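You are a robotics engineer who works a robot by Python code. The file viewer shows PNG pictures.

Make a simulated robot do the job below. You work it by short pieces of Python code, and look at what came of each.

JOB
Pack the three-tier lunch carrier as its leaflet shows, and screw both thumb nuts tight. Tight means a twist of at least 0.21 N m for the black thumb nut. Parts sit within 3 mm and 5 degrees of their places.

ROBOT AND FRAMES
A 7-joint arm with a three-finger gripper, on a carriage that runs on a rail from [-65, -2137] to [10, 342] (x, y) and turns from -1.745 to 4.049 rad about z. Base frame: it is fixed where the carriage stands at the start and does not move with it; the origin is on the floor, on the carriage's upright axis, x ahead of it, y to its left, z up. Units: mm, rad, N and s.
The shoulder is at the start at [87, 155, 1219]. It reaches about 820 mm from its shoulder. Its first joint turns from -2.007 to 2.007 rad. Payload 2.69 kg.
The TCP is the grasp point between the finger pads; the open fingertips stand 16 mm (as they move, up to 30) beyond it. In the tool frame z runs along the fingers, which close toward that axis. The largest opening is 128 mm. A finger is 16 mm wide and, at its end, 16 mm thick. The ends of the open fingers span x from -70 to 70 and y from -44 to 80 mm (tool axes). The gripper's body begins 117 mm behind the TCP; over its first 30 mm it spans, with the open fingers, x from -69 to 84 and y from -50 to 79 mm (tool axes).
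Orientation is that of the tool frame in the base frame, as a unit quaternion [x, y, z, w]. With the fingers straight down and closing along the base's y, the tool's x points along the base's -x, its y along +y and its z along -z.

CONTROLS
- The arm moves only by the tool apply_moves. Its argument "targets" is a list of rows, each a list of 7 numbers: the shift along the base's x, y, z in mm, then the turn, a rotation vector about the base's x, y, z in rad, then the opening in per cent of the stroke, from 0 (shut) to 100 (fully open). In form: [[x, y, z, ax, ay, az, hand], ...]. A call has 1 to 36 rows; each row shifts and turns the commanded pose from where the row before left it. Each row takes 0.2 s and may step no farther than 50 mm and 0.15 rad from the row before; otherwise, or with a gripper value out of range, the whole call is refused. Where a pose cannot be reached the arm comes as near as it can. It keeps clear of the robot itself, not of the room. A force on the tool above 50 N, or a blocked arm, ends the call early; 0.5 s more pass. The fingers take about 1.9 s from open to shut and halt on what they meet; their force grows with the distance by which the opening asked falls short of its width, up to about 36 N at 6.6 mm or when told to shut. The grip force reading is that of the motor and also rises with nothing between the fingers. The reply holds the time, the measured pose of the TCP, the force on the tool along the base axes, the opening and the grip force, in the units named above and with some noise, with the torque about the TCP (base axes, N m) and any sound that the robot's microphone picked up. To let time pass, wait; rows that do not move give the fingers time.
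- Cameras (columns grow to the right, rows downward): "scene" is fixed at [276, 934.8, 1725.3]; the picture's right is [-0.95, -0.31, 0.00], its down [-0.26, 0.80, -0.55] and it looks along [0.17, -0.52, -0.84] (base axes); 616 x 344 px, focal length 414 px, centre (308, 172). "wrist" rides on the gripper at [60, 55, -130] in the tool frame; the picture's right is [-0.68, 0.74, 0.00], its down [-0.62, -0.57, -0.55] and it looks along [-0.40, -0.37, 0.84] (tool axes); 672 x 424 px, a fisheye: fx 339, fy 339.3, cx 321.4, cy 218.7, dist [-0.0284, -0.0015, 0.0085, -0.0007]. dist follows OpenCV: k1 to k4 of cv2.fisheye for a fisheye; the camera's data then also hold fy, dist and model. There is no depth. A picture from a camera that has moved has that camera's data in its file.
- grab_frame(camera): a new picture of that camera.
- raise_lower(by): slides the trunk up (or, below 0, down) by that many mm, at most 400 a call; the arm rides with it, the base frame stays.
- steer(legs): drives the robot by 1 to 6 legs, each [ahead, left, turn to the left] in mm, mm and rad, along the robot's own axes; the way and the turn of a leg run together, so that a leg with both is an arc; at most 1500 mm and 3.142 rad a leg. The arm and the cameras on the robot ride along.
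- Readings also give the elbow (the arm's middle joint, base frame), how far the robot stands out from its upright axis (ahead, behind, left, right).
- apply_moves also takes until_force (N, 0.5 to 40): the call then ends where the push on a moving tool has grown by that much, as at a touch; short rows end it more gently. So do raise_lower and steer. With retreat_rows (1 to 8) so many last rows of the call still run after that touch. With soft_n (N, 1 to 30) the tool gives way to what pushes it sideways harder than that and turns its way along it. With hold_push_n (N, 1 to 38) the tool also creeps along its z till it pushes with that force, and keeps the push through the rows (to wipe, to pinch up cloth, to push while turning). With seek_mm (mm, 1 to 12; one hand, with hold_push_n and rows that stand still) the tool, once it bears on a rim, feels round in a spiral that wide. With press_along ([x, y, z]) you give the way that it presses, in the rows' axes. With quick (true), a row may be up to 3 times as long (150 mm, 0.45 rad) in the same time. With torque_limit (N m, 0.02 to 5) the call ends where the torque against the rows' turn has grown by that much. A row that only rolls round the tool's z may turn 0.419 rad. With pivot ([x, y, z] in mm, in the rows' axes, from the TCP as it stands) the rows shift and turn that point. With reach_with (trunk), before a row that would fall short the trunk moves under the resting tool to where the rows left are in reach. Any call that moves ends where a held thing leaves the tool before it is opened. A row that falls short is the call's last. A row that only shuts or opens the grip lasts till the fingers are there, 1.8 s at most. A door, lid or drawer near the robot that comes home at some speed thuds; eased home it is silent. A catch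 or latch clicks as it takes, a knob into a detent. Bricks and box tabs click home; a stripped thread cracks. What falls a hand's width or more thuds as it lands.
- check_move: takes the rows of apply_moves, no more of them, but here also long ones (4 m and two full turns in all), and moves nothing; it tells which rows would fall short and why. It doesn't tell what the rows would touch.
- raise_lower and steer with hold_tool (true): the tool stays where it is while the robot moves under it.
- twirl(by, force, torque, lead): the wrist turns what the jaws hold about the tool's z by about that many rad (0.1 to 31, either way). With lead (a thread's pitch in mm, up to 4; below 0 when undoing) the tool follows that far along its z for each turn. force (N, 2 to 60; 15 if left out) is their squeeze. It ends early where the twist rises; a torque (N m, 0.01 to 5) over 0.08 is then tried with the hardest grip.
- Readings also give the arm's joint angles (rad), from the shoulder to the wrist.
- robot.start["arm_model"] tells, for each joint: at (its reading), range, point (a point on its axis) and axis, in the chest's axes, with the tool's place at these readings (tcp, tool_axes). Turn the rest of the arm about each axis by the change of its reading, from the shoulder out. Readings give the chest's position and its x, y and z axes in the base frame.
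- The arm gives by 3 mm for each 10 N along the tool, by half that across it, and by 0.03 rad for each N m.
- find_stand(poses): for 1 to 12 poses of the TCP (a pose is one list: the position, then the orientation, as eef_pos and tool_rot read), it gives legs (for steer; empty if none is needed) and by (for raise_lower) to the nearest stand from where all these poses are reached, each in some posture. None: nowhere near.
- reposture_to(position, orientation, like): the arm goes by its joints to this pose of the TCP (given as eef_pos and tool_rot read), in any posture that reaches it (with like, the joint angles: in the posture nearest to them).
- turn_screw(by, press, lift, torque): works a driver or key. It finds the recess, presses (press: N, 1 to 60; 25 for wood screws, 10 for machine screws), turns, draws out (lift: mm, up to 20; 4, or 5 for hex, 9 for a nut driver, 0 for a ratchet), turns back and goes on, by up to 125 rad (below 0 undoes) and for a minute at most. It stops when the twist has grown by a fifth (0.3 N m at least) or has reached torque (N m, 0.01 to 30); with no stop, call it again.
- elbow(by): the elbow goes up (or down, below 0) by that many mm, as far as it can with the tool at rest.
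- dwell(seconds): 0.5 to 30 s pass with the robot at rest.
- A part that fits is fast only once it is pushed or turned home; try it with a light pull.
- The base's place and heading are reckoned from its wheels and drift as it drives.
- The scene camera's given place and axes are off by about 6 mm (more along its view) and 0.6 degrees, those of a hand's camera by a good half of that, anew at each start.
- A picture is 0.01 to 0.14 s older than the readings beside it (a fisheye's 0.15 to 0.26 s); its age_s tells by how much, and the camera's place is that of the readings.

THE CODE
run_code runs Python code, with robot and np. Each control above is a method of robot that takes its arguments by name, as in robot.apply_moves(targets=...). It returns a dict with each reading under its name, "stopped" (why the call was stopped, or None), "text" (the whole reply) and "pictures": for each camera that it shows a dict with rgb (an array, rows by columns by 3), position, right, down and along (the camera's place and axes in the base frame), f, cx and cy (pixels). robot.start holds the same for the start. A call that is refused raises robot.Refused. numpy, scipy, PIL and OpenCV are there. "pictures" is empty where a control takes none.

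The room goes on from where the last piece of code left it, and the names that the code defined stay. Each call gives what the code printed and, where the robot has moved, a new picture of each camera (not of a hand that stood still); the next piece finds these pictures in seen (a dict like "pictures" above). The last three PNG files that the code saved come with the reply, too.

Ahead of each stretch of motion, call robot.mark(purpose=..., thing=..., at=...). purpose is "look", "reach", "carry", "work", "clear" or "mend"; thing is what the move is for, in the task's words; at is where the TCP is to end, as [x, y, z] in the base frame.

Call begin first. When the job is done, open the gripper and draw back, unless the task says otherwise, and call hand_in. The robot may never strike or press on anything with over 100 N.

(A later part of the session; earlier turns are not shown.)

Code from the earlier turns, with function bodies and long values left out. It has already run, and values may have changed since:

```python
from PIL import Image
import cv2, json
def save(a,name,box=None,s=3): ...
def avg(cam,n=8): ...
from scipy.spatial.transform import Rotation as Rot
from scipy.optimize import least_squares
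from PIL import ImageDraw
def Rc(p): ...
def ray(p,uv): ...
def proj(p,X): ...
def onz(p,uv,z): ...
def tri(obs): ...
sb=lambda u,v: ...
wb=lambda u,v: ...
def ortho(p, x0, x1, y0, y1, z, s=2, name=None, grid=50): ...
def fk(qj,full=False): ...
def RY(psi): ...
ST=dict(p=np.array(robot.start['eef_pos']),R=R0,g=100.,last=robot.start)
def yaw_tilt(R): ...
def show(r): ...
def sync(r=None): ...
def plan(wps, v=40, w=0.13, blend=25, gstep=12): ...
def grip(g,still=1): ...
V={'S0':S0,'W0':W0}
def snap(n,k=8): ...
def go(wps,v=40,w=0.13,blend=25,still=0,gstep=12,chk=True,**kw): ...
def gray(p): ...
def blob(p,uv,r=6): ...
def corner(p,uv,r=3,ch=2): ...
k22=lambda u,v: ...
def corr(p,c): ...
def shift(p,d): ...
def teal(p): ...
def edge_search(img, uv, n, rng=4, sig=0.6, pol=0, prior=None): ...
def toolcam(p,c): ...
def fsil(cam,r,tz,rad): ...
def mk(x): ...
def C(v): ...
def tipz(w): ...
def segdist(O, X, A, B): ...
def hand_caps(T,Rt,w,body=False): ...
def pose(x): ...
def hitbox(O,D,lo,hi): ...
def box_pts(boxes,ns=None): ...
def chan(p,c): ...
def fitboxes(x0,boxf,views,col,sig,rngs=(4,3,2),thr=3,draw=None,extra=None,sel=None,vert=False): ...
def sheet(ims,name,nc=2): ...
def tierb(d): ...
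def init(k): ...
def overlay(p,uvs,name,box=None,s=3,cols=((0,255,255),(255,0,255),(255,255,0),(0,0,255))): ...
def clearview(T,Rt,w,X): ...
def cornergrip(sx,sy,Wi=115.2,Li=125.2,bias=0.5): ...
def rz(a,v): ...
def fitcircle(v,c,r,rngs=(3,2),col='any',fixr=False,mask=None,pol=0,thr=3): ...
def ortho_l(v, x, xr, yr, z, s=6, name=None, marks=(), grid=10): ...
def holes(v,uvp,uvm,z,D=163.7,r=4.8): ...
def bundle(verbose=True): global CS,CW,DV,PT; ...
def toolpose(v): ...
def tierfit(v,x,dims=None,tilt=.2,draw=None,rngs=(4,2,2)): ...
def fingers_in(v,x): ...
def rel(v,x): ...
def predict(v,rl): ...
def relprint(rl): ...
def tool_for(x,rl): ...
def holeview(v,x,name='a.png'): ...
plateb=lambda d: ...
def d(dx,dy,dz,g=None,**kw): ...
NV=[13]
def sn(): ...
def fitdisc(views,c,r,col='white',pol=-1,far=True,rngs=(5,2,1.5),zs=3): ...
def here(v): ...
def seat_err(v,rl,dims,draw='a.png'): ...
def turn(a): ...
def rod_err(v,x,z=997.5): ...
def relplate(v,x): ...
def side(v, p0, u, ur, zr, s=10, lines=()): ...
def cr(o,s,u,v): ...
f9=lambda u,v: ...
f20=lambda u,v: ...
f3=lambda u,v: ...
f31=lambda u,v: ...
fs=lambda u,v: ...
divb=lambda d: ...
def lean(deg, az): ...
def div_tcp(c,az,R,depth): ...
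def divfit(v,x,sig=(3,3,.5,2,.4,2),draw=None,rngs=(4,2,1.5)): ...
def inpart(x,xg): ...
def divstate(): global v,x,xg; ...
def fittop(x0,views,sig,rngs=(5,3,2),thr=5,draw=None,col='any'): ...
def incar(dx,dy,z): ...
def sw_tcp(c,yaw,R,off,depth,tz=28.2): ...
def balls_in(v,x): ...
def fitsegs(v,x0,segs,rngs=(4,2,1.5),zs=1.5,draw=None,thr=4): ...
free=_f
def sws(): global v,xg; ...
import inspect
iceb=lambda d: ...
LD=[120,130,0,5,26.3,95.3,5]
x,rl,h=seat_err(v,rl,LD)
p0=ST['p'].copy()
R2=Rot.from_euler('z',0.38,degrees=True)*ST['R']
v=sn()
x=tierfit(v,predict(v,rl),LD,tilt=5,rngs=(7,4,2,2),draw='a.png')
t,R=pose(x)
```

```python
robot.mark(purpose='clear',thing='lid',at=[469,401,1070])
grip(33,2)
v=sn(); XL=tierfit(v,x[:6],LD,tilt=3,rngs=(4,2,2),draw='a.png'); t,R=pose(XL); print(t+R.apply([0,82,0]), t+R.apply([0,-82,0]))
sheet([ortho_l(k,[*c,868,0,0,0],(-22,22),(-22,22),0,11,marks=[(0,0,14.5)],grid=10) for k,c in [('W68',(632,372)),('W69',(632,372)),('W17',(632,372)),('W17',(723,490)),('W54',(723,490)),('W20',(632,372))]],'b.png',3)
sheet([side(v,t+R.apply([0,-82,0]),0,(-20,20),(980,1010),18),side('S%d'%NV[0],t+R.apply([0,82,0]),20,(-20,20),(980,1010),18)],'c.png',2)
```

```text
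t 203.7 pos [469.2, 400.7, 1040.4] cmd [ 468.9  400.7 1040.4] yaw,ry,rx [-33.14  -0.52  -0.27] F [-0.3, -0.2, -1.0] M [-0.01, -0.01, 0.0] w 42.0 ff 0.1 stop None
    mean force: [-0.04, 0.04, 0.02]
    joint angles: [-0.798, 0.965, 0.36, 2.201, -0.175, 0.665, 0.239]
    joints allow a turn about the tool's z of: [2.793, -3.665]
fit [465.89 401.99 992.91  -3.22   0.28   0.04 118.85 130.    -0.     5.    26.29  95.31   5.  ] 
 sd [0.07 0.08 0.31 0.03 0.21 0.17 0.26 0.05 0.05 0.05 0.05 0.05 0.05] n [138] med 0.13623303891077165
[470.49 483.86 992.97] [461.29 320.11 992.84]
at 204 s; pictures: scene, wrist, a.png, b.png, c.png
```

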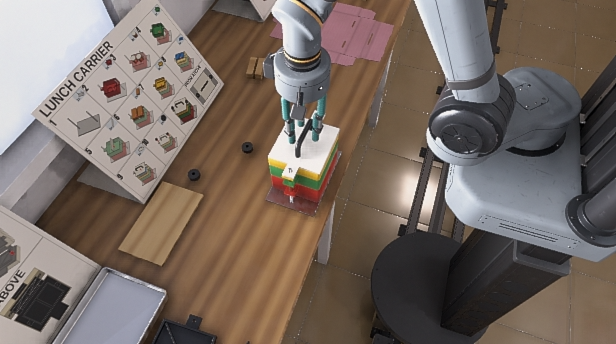

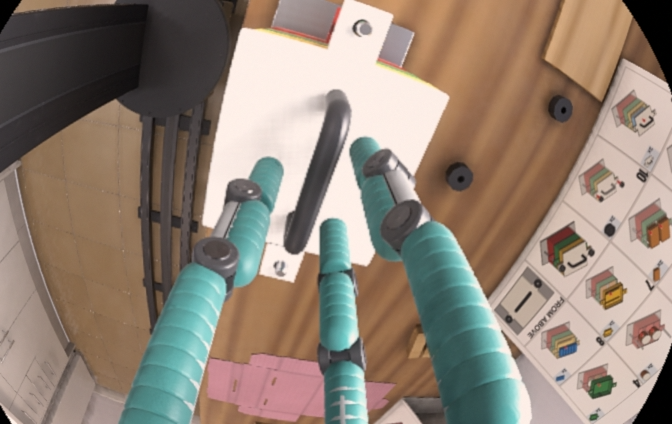

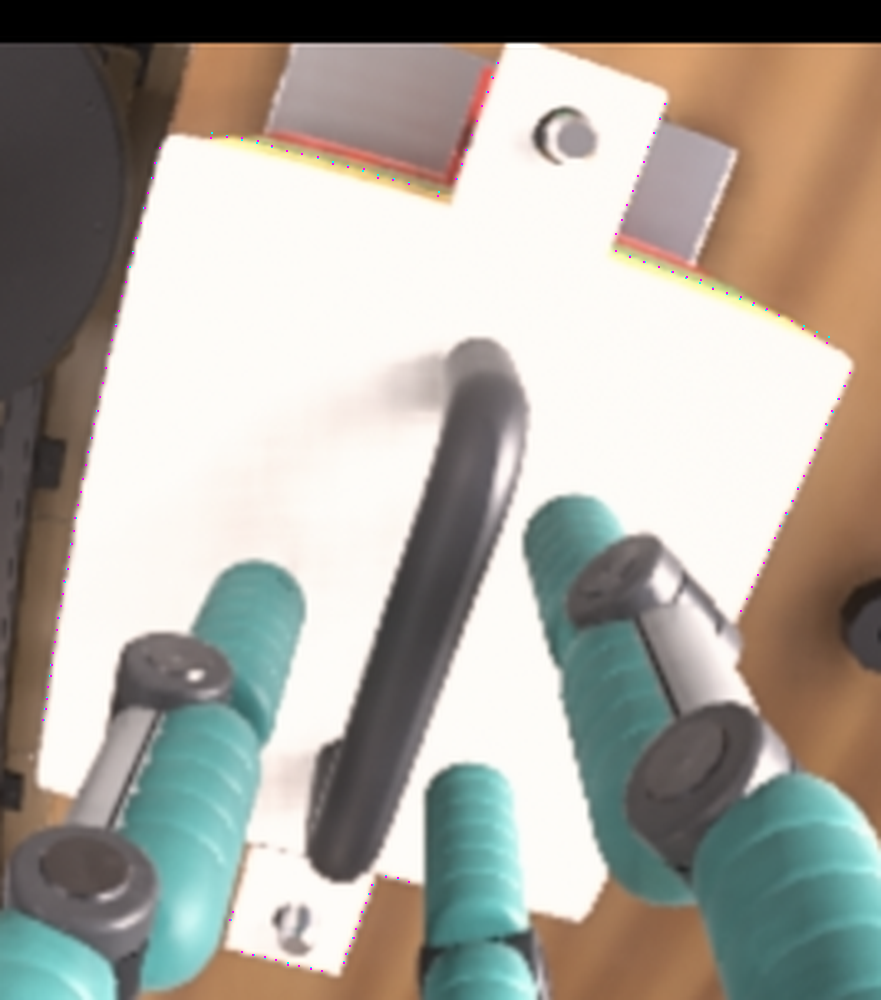

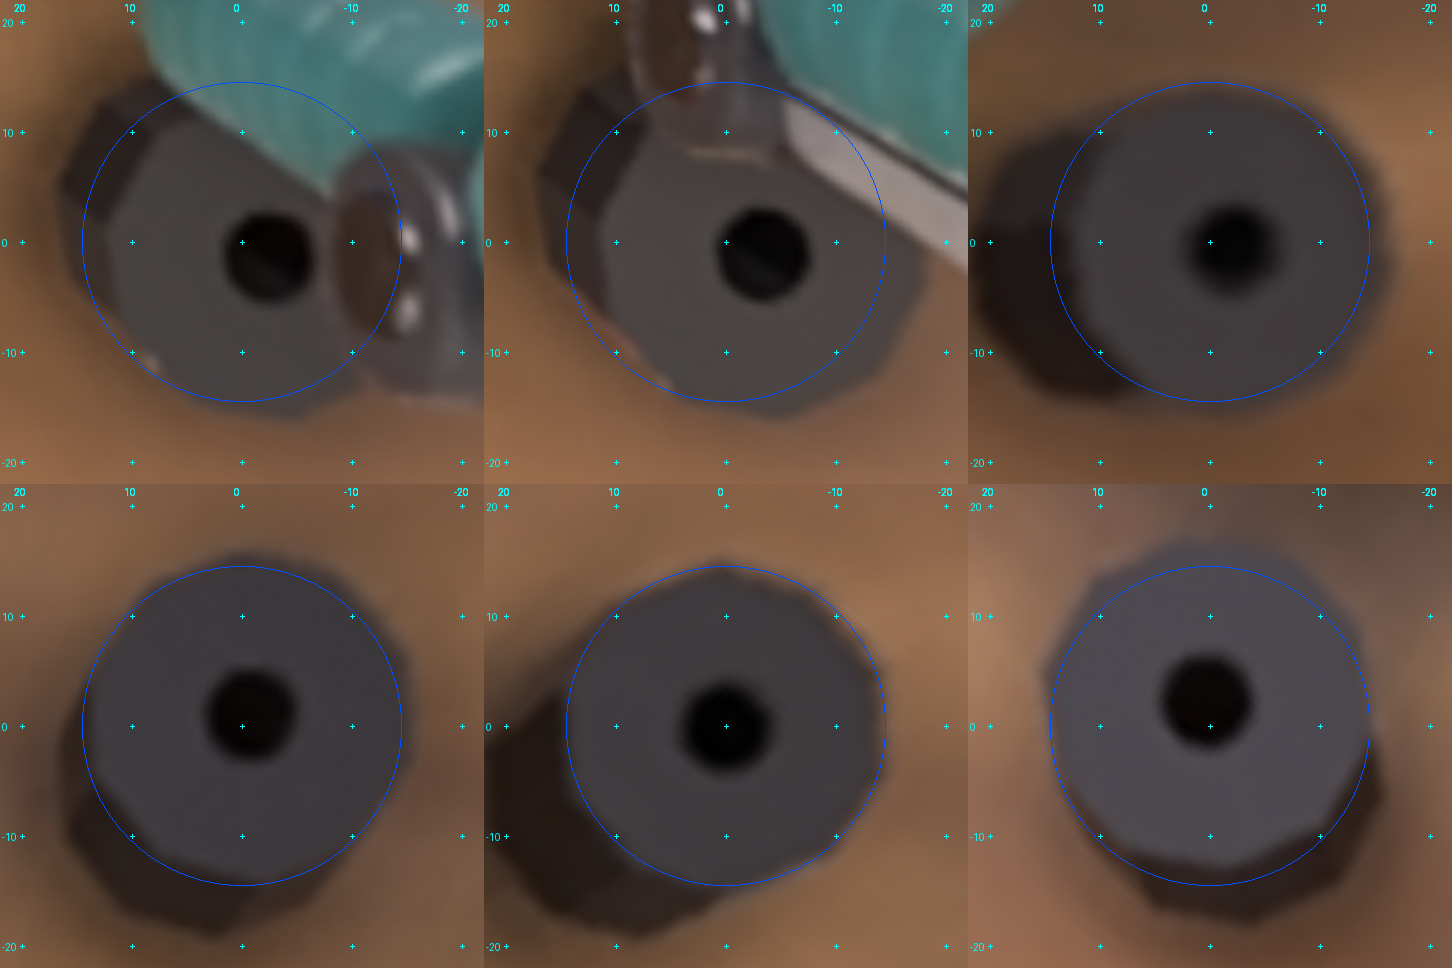

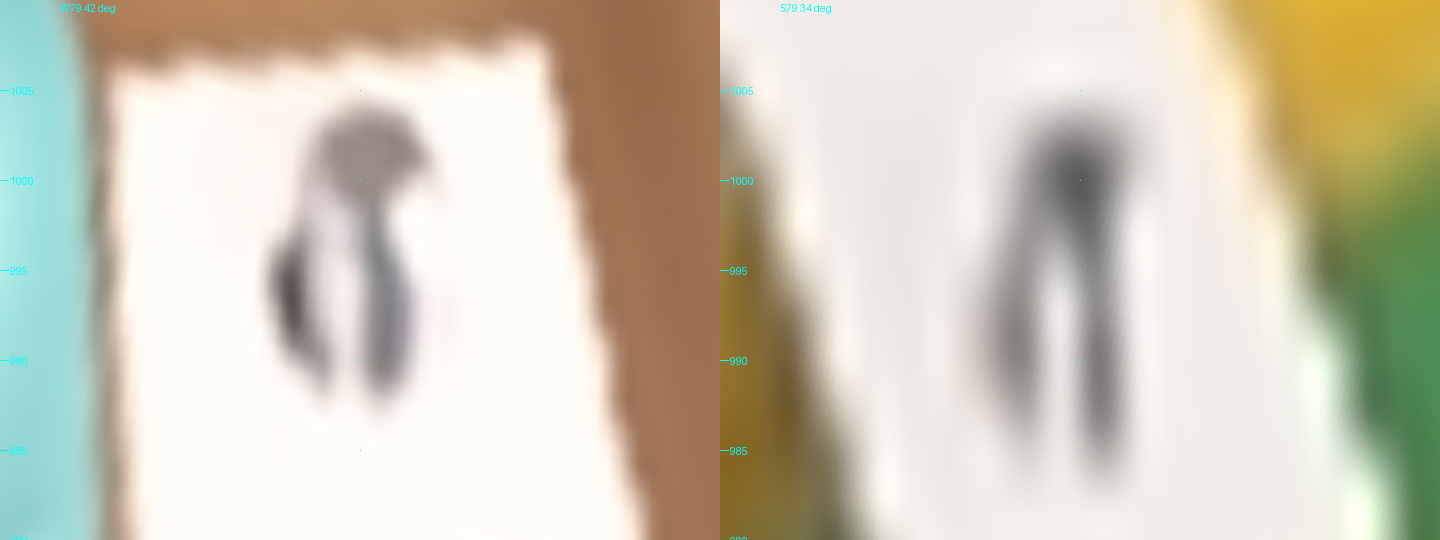

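```python
def nut_tri(c,keys):
    Os=[];Ds=[]
    for k in keys:
        cam=C(k);uv=np.ravel(proj(cam,np.array([c])))
        if not(15<uv[0]<657 and 15<uv[1]<409): continue
        ring=np.array(c)+np.c_[8*np.cos(np.arange(8)*np.pi/4),8*np.sin(np.arange(8)*np.pi/4),np.zeros(8)]
        if not free(k,ring).all() or np.linalg.norm(cam['position']-c)>420: continue
        try: cc,rr=fitcircle(k,np.array(c,float),4,(4,2,1.5),col='dark',pol=-1)
        except Exception: continue
        if not 3.6<rr<4.6 or np.linalg.norm(cc-c)>5: continue
        dd=cc-cam['position'];Os.append(cam['position']);Ds.append(dd/np.linalg.norm(dd))
    Os=np.array(Os);Ds=np.array(Ds)
    s=least_squares(lambda p:np.cross(p-Os,Ds).ravel(),np.array(c,float),loss='soft_l1');print(len(Os),s.x,np.std(s.fun));return s.x
WK=[k for k in V if k[0]=='W']
N1=nut_tri(np.array([631,372,870.]),WK);N2=nut_tri(np.array([722,490.5,870.]),WK)
def sidev(k,c,zr=(840,890),s=9):
    dv=c[:2]-C(k)['position'][:2];return side(k,c,np.degrees(np.arctan2(dv[1],dv[0]))-90,(-25,25),zr,s)
from PIL import ImageEnhance
sheet([ImageEnhance.Brightness(sidev(k,c)).enhance(1.8) for k,c in [('W22',N2),('W5',N1),('W9',N1),('W9',N2),('W52',N1),('W46',N1)]],'a.png',3)
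```

```text
23 [631.11 371.89 869.42] 0.6354309944428993
34 [722.21 490.17 870.38] 0.6320819439493943
at 204 s; pictures: a.png
```

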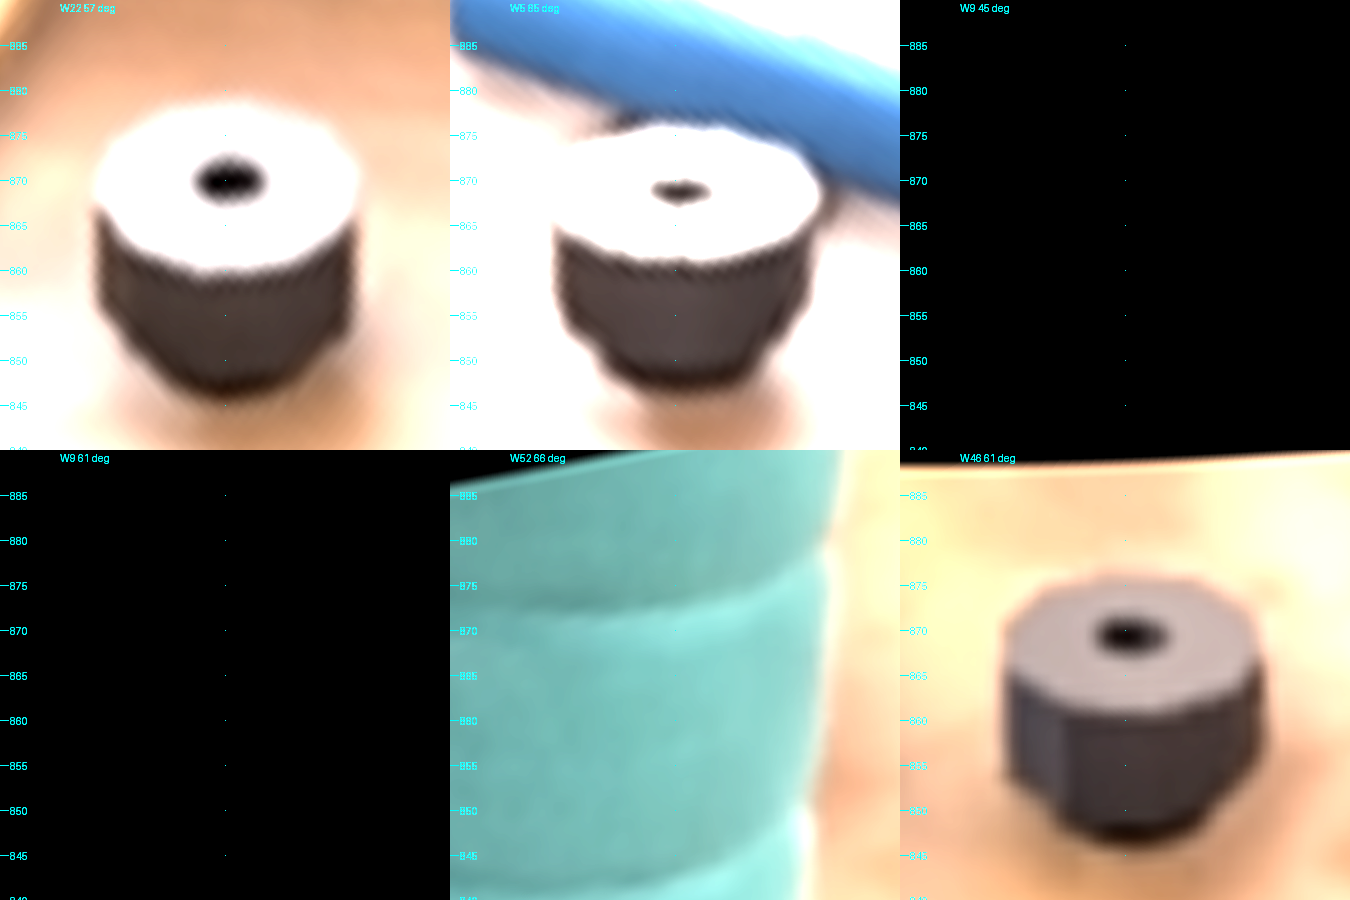

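```python
def toolside(v,xo,yr=(10,60),zr=(-60,35),s=9):
    T,Rt=toolpose(v);cam=C(v);ys=np.arange(*yr,1/s);zs=np.arange(*zr,1/s);Y,Z=np.meshgrid(ys,zs)
    uv=proj(cam,T+np.stack([np.full_like(Y,xo),Y,Z],-1)@Rt.as_matrix().T).astype(np.float32)
    I=Image.fromarray(np.clip(cv2.remap(np.asarray(cam['rgb'],np.float32),uv[...,0],uv[...,1],cv2.INTER_CUBIC),0,255).astype(np.uint8));dd=ImageDraw.Draw(I)
    for y in range(yr[0],yr[1],5):
        dd.text(((y-yr[0])*s-4,2),str(y),fill=(255,0,0))
        for z in range(zr[0],zr[1],5):
            dd.ellipse([(y-yr[0])*s-1,(z-zr[0])*s-1,(y-yr[0])*s+1,(z-zr[0])*s+1],fill=(255,0,0));dd.text((2,(z-zr[0])*s-5),str(z),fill=(255,0,0))
    return I
print(V[v]['w'])
sheet([toolside(v,xo) for xo in (0,6,9)],'a.png',3)
```

```text
42.0
at 204 s; pictures: a.png
```

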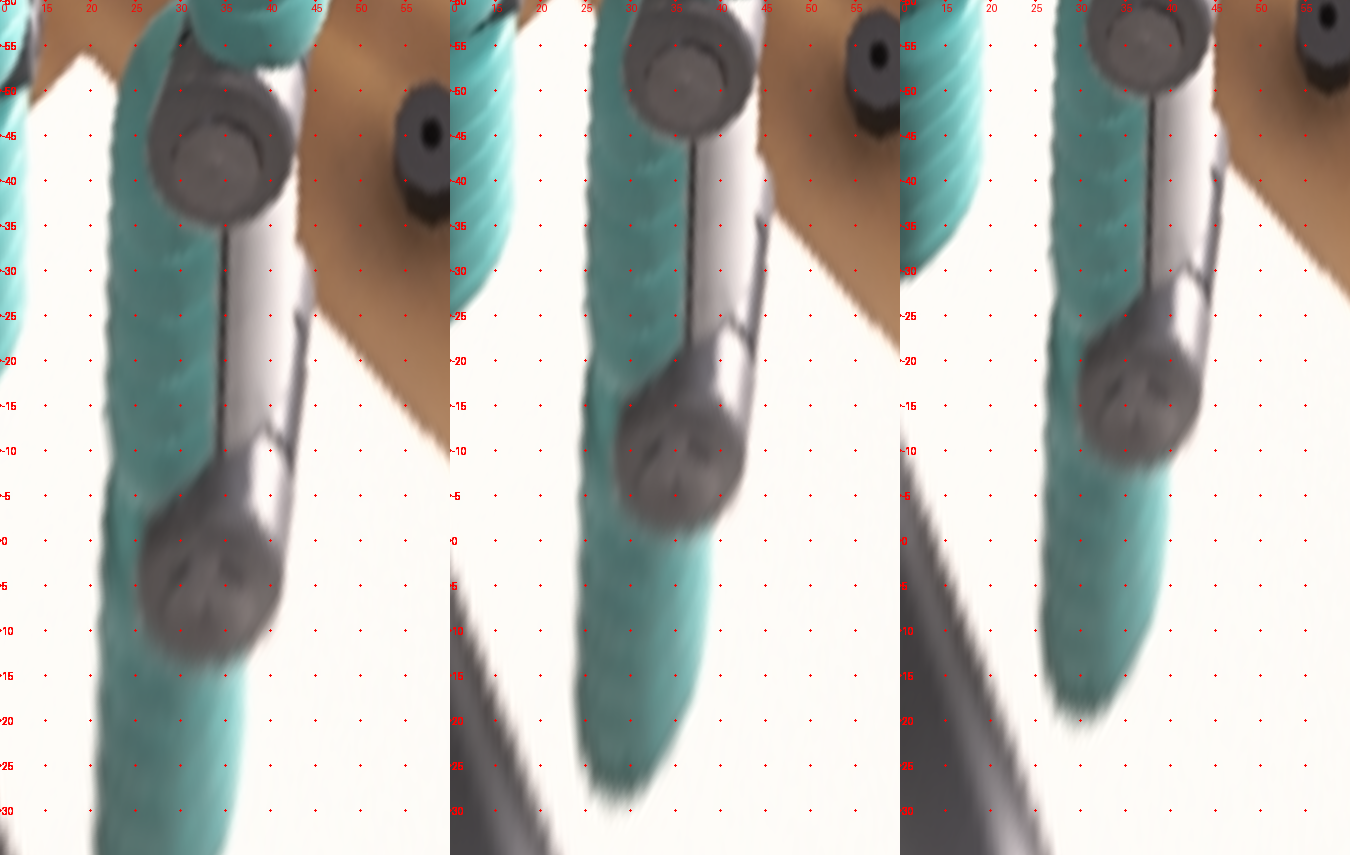

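```python
XL=np.array([465.8,401.2,991,-3.25,0,0])
Rn=RY(-18)
robot.mark(purpose='reach',thing='first thumb nut',at=[631.1,371.9,885])
p0=ST['p'].copy()
go([(p0+[0,0,30],None,33),(p0+[20,-3,42],None,33),([600,378,1065],Rn,33),([N1[0],N1[1],990],Rn,33),([N1[0],N1[1],908],Rn,33)],v=32,blend=18,still=2)
v=sn()
def nutfit(v,c,draw=None):
    cc,rr=fitcircle(v,np.array(c,float),4.1,(8,4,2,1.5),col='dark',pol=-1);T,Rt=toolpose(v);q=Rt.inv().apply(cc-T)
    print('nut',cc,'r',rr,'in tool',q,'base off',Rt.apply([q[0],q[1],0]))
    if draw: ortho_l(v,[*cc,0,0,0],(-35,35),(-35,35),0,12,draw,marks=[(0,0,14.5),(0,0,rr)],grid=10)
    return cc,q
cc,q=nutfit(v,N1,'a.png')
```

```text
t 207.0 pos [629.1, 370.2, 909.2] cmd [631.11 371.89 908.  ] yaw,ry,rx [-17.95  -0.21  -0.15] F [1.1, 0.4, 0.2] M [-0.04, 0.05, 0.0] w 42.0 ff 0.1 stop None
    mean force: [0.36, 0.35, -0.23]
    joint angles: [-0.518, 0.623, 1.018, 1.517, -0.187, 0.698, 0.033]
    joints allow a turn about the tool's z of: [3.142, -3.142]
nut [629.9  372.79 869.42] r 4.002465121086186 in tool [ 0.48  3.99 36.54] base off [ 0.79  3.94 -0.01]
at 207 s; pictures: scene, wrist, a.png
```

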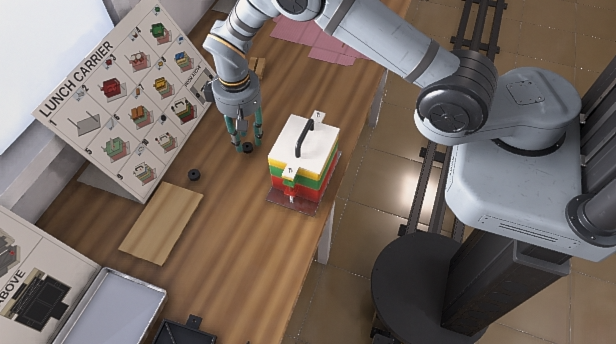

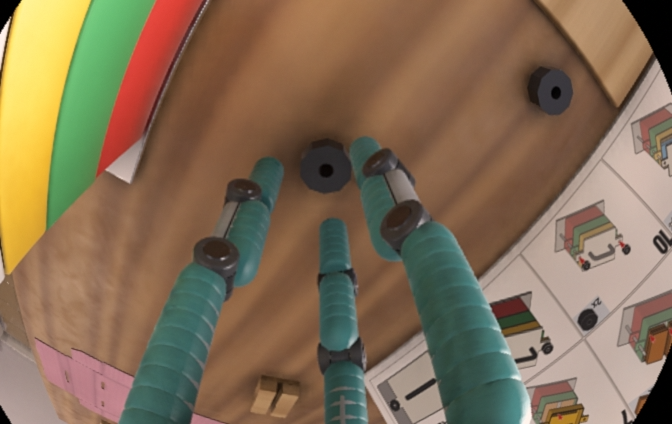

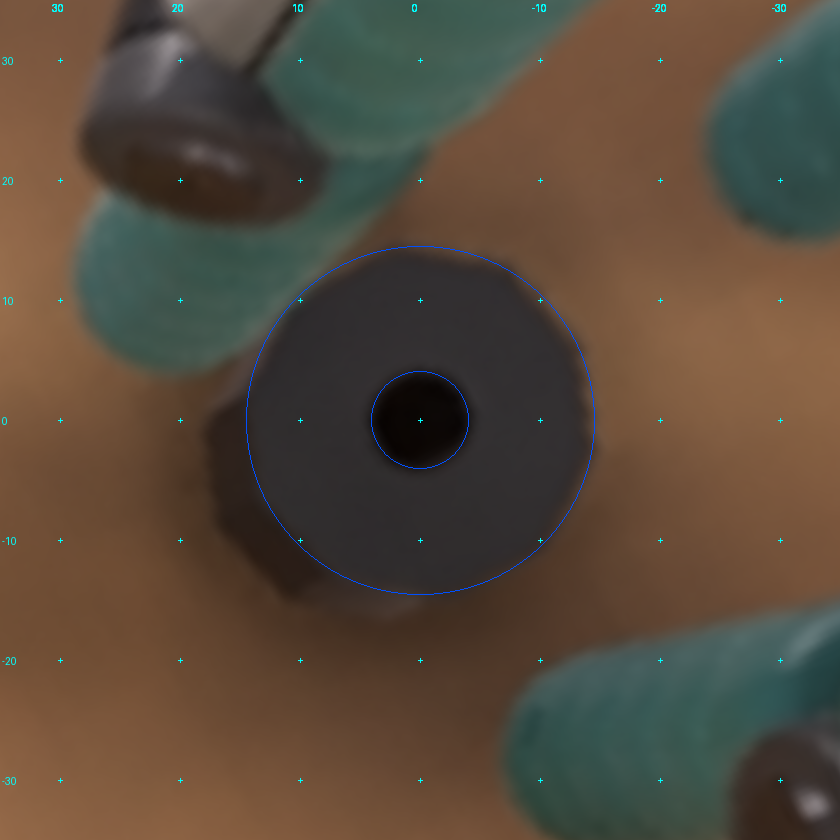

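```python
p0=ST['p'].copy()
r=go([(p0+[1.0,3.0,-6],None,33),(p0+[1.0,3.0,-22],None,33)],v=9,blend=3,still=1); assert not r['stopped']
r=grip(19,2)
v=sn(); cc,q=nutfit(v,cc,'a.png')
```

```text
t 208.3 pos [633.2, 374.7, 885.9] cmd [632.11 374.89 886.  ] yaw,ry,rx [-17.95  -0.21  -0.15] F [-0.2, 0.7, 0.3] M [0.01, -0.02, 0.01] w 42.0 ff 0.0 stop None
    joint angles: [-0.517, 0.609, 1.084, 1.482, -0.176, 0.663, 0.054]
    joints allow a turn about the tool's z of: [3.142, -3.316]
t 213.8 pos [633.2, 374.7, 886.0] cmd [632.11 374.89 886.  ] yaw,ry,rx [-17.95  -0.21  -0.15] F [-0.3, 0.3, 0.1] M [-0.02, -0.02, 0.02] w 28.7 ff 17.3 stop None
    mean force: [-0.04, 0.0, -0.05]
    joint angles: [-0.517, 0.609, 1.084, 1.482, -0.176, 0.663, 0.052]
    joints allow a turn about the tool's z of: [3.142, -3.316]
nut [632.64 372.71 869.42] r 4.0940570017664495 in tool [ 0.11 -0.63 15.17] base off [-0.3  -0.56  0.  ]
at 214 s; pictures: scene, wrist, a.png
```

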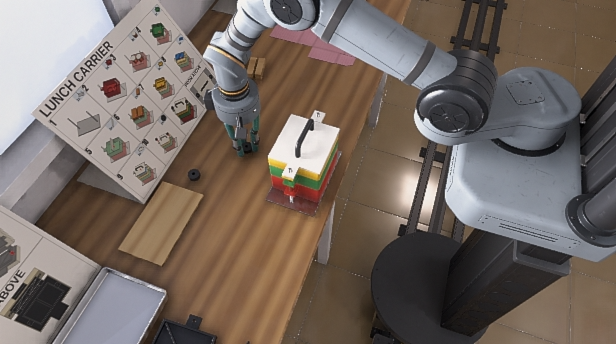

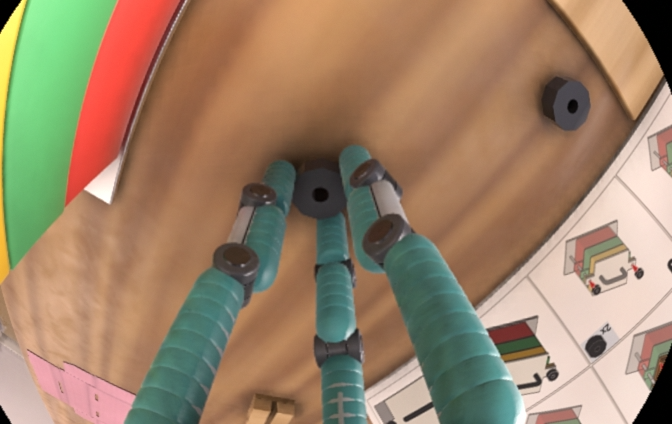

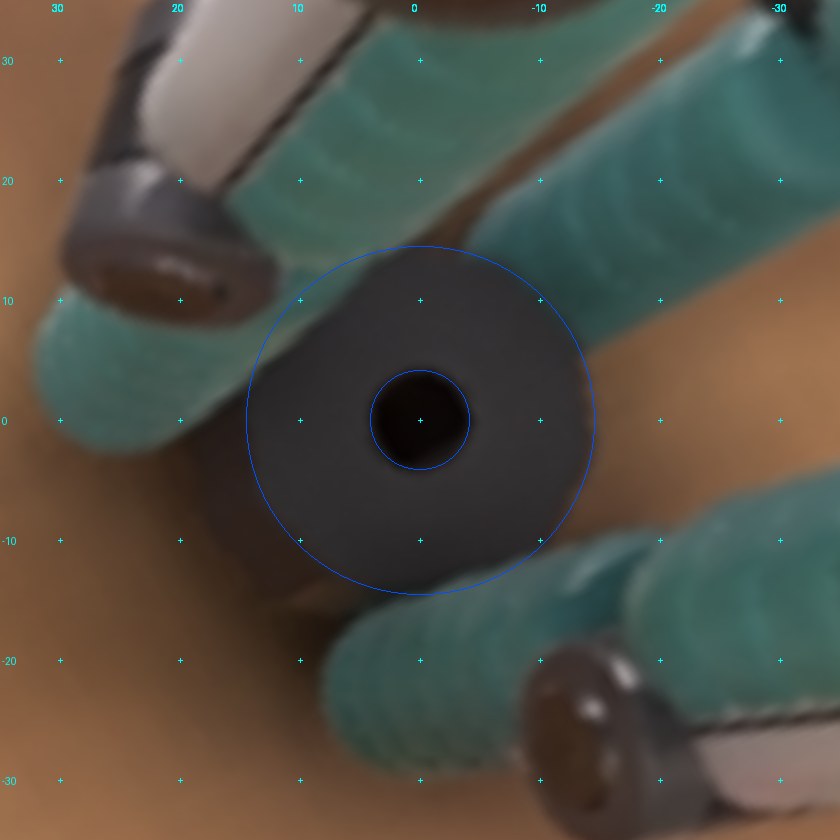

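```python
qn=q.copy()
robot.mark(purpose='carry',thing='first thumb nut',at=[461.5,319,1032])
p0=ST['p'].copy()
go([(p0+[0,0,45],None,None),([570,335,1066],None,None),([461.8,319,1066],None,None)],v=30,blend=25,still=2)
v=sn()
xl=tierfit(v,XL,LD,tilt=.5,rngs=(6,3,2),draw='a.png')
T,Rt=toolpose(v); cc,q=nutfit(v,T+Rt.apply(qn))
t,R=pose(xl); print('hole',t+R.apply([0,-82,0]),'axis',T+Rt.apply([0,0,66]),'rel tilt',(R.inv()*Rt*RY(0).inv()).as_euler('ZYX',degrees=True))
ortho_l(v,xl,(-25,25),(-107,-57),9,16,'b.png',marks=[(0,-82,3)],grid=0)
```

```text
t 217.0 pos [463.2, 316.7, 1064.7] cmd [ 461.8  319.  1066. ] yaw,ry,rx [-17.95  -0.21  -0.15] F [0.3, 0.0, -0.3] M [-0.01, 0.03, -0.02] w 28.7 ff 17.7 stop None
    mean force: [-0.22, 0.21, -0.15]
    joint angles: [-0.574, 0.958, 0.262, 2.215, -0.202, 0.766, -0.269]
    joints allow a turn about the tool's z of: [3.316, -2.967]
fit [467.4  401.15 991.01  -3.34   0.51  -0.16 120.01 129.99  -0.     5.    26.28  95.3    4.99] 
 sd [0.11 0.12 0.3  0.09 0.43 0.18 0.05 0.05 0.05 0.05 0.06 0.05 0.05] n [124] med 0.12490164478874191
nut [ 464.01  315.88 1049.14] r 4.136669239470599 in tool [ 0.09 -0.57 15.17] base off [-0.26 -0.51  0.  ]
hole [462.62 319.29 991.23] axis [464.38 316.24 998.31] rel tilt [-14.67  -0.63   0.15]
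at 217 s; pictures: scene, wrist, a.png, b.png
```

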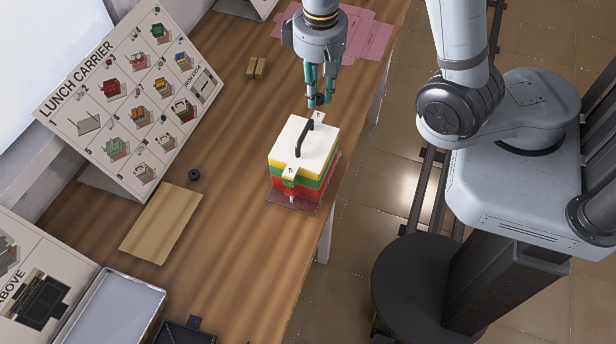

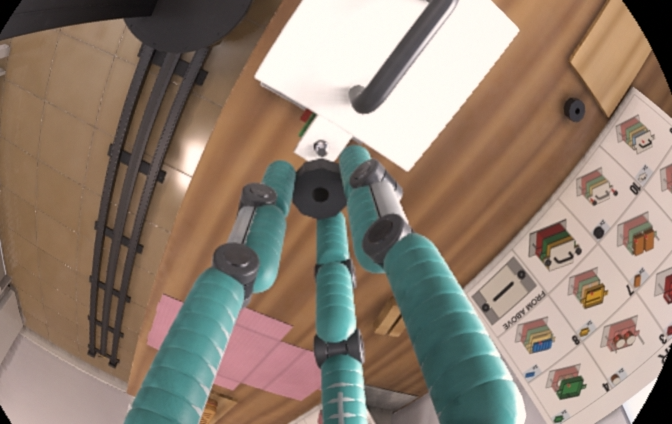

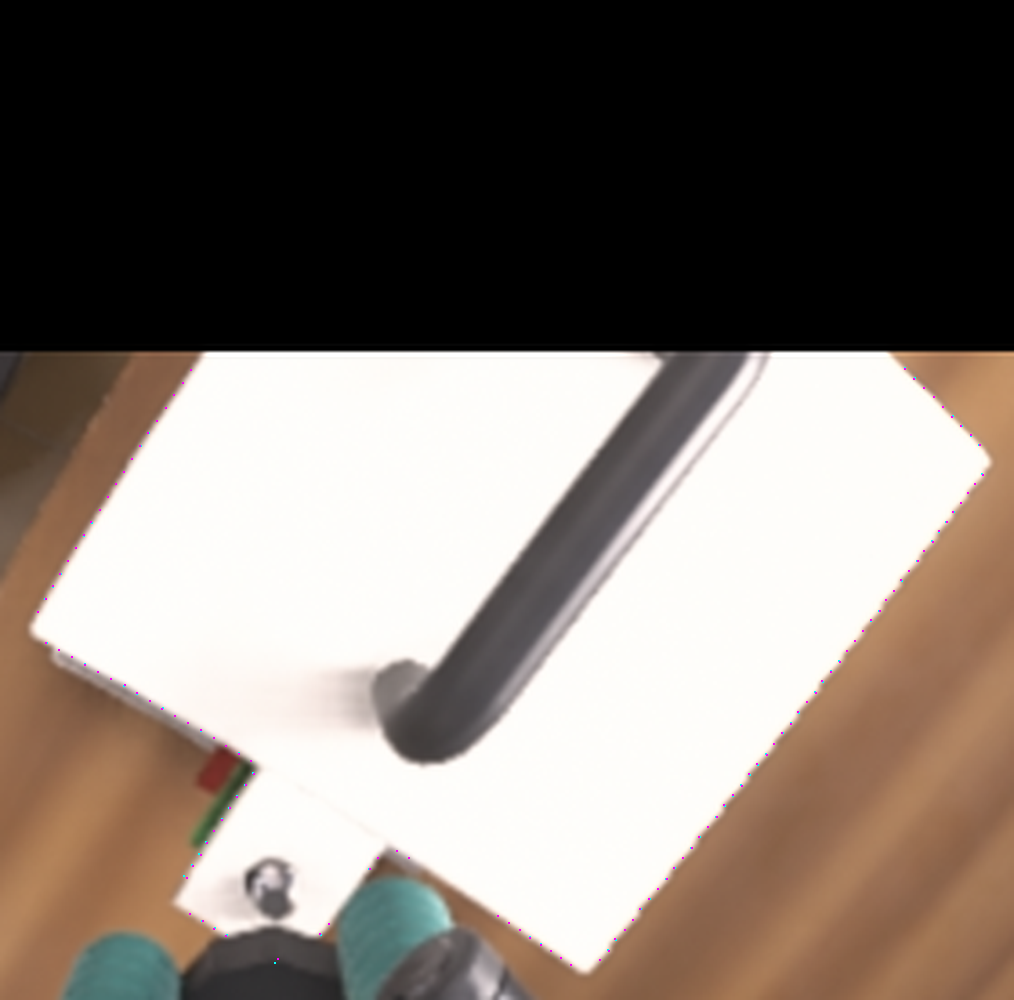

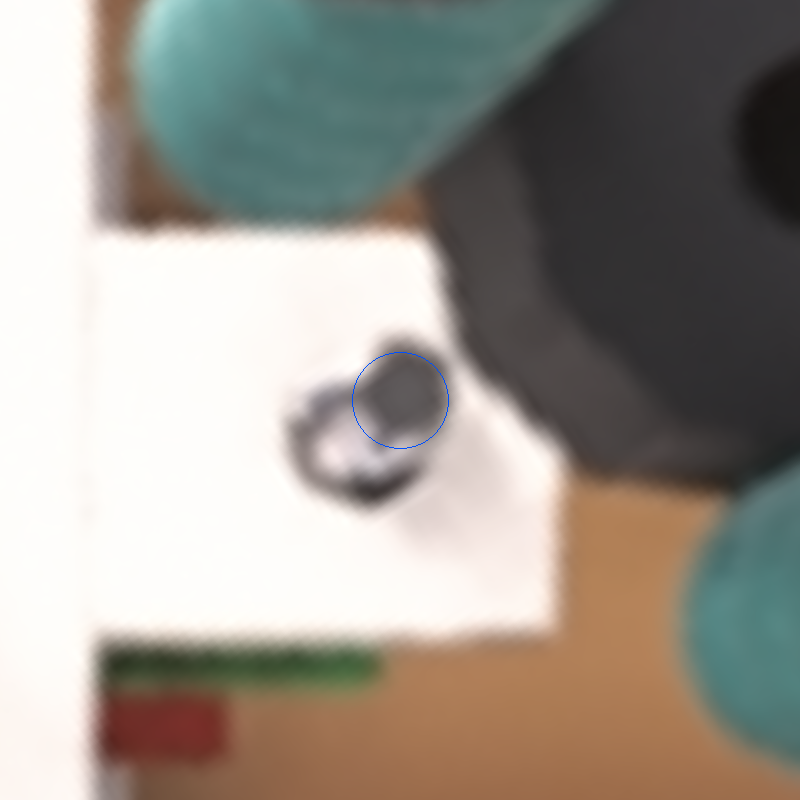

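```python
d(-0.8,3.1,-26,v=12,still=2)
def nut_err(v,rodl,draw='a.png'):
    xl=tierfit(v,XL,LD,tilt=.3,rngs=(6,3,2),draw=draw);T,Rt=toolpose(v);cc,q=nutfit(v,T+Rt.apply(qn));t,R=pose(xl);rod=t+R.apply(rodl)
    b=T+Rt.apply([q[0]*.5,q[1]*.5,34]);print('rod - nut bottom',rod-b);return rod-b,xl
v=sn(); e,xl=nut_err(v,[0.8,-82.1,9])
```

```text
t 218.3 pos [461.7, 322.0, 1041.2] cmd [ 461.   322.1 1040. ] yaw,ry,rx [-17.95  -0.21  -0.15] F [-0.4, 0.4, 0.7] M [0.0, -0.02, -0.03] w 28.7 ff 17.8 stop None
    mean force: [-0.17, 0.14, 0.17]
    joint angles: [-0.595, 0.974, 0.328, 2.251, -0.169, 0.644, -0.229]
    joints allow a turn about the tool's z of: [3.316, -3.142]
fit [465.99 401.81 991.16  -3.37   0.2   -0.06 120.02 129.99  -0.01   5.    26.28  95.3    4.99] 
 sd [0.1  0.12 0.23 0.08 0.32 0.16 0.06 0.05 0.05 0.05 0.06 0.05 0.05] n [111] med 0.13284075757500938
nut [ 461.58  320.78 1024.64] r 4.05143885383717 in tool [-0.02 -0.47 15.17] base off [-0.12 -0.45  0.  ]
rod - nut bottom [ 0.27 -1.13 -5.56]
at 218 s; pictures: scene, wrist, a.png
```

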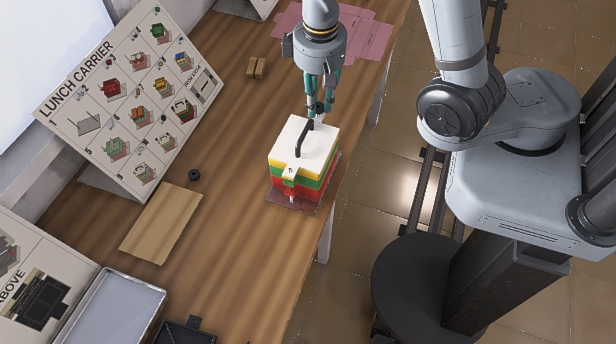

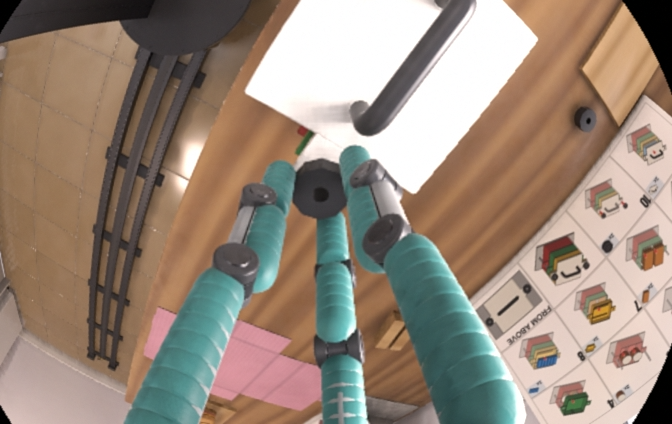

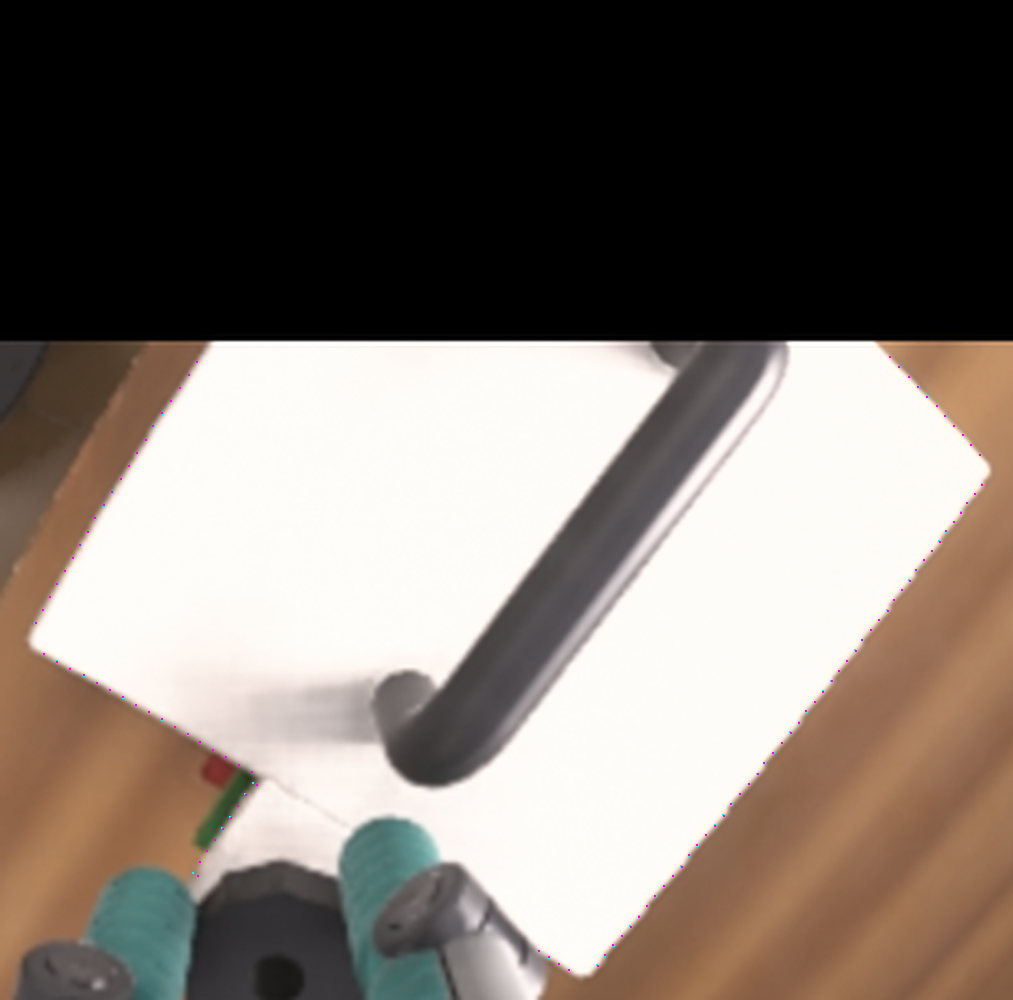

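```python
p0=ST['p'].copy()
r=go([(p0+[0.2,-1.3,-2],None,None),(p0+[0.2,-1.3,-12],None,None)],v=1.5,blend=0.5,until_force=3,still=2)
v=sn(); e,xl=nut_err(v,[0.8,-82.1,9],None)
```

```text
t 220.6 pos [461.4, 320.0, 1030.7] cmd [ 461.4  320.  1030.7] yaw,ry,rx [-17.95  -0.3   -0.28] F [0.8, -1.3, -0.9] M [0.01, 0.0, 0.01] w 28.7 ff 17.2 stop stopped in row 9: the force on the tool changed by as much as was asked; the commanded pose now lies on the row's line, as far along as the tool got
    joint angles: [-0.599, 0.981, 0.36, 2.26, -0.159, 0.599, -0.22]
    joints allow a turn about the tool's z of: [3.316, -3.142]
    stopped in row 9: the force on the tool changed by as much as was asked; the commanded pose now lies on the row's line, as far along as the tool got
fit [465.52 400.69 989.76  -3.39   0.09  -0.07 120.01 129.98  -0.     5.    26.3   95.31   5.  ] 
 sd [0.09 0.11 0.2  0.07 0.26 0.15 0.05 0.05 0.05 0.05 0.05 0.05 0.05] n [111] med 0.12743482602587639
nut [ 461.62  318.31 1013.75] r 4.050562426506539 in tool [ 0.04 -0.43 15.17] base off [-0.18 -0.4   0.  ]
rod - nut bottom [-0.31  0.28  3.95]
at 221 s; pictures: scene, wrist
```

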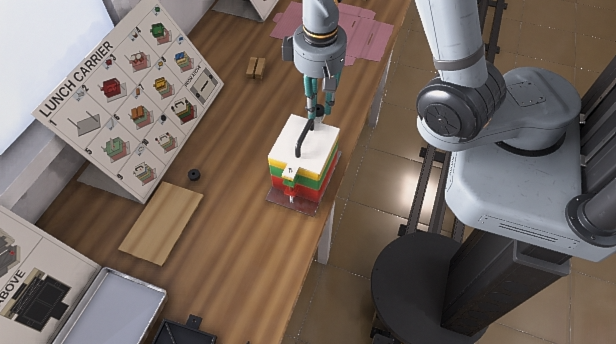

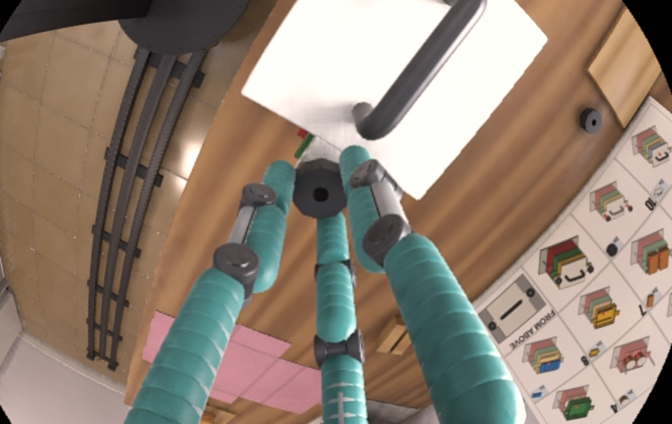

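```python
robot.mark(purpose='work',thing='first thumb nut',at=[461.4,320,1026])
r=robot.twirl(by=6.28,force=15,torque=0.3,lead=1.25); print(r['text']); sync(r)
v=sn()
def nut_h(v,rodl,draw='a.png'):
    xl=tierfit(v,XL,LD,tilt=.3,rngs=(6,3,2),draw=draw);t,R=pose(xl);T,Rt=toolpose(v);rod=t+R.apply([rodl[0],rodl[1],0]);cam=C(v)
    cc,rr=fitcircle(v,rod+[0,0,21],4.1,(8,4,2,1.5),col='dark',pol=-1);dv=cc-cam['position'];k=((rod-cam['position'])[:2]@dv[:2])/(dv[:2]@dv[:2]);P=cam['position']+k*dv
    print('nut top over lid %.2f'%(P[2]-rod[2]),'side',(P-rod)[:2],'r',rr,'TCP-rod',T-rod,'axis off',(T+Rt.apply([0,0,20])-rod)[:2]);return xl
xl=nut_h('W%d'%(NV[0]-1),[0.8,-82.1],None); xl=nut_h(v,[0.8,-82.1])
```

```text
time_s: 248.4
eef_pos: [463.6, 318.8, 1031.9]
tool_rot: [0.984, 0.176, 0.004, 0.008]
contact_force: [0.4, -0.2, 0.3]
mean force: [-0.71, 0.09, -0.11]
moment: [0.01, 0.0, -0.02]
gripper_width: 66.1
finger_force: 0.1
joint angles: [-0.744, 1.161, 0.401, 2.169, -0.182, 0.646, 2.215]
elbow: [318.0, 384.7, 1489.9]
trunk travel left (down, up): [-856.0, 134.0]
robot x, y, heading: [13.0, 343.2, -0.005]
stands out: [552.0, 219.0, 257.0, 2689.0]
chest position: [10.1, 338.9, 1239.8]
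chest axes: [[1.0, -0.003, -0.0001], [0.003, 1.0, 0.0], [0.0001, 0.0, 1.0]]
fingers rolled: 6.283
strokes: 5
fit [465.52 400.69 989.76  -3.39   0.09  -0.07 120.01 129.98  -0.     5.    26.3   95.31   5.  ] 
 sd [0.09 0.11 0.2  0.07 0.26 0.15 0.05 0.05 0.05 0.05 0.05 0.05 0.05] n [111] med 0.12743482602587639
nut top over lid 24.60 side [-0.03 -0.02] r 4.129600364871876 TCP-rod [ 0.28  0.1  39.05] axis off [0.36 0.  ]
fit [466.14 402.04 990.28  -2.82  -1.64   0.06 125.16 130.    -2.17   5.    26.31  95.3    5.  ] 
 sd [0.18 0.18 0.46 0.07 0.17 0.17 0.35 0.05 0.2  0.05 0.05 0.05 0.05] n [147] med 0.15959485091430112
nut top over lid 21.54 side [-0.55 -1.4 ] r 4.0987979780878145 TCP-rod [ 0.46 -1.7  40.53] axis off [ 0.69 -1.95]
at 248 s; pictures: scene, wrist, a.png
```

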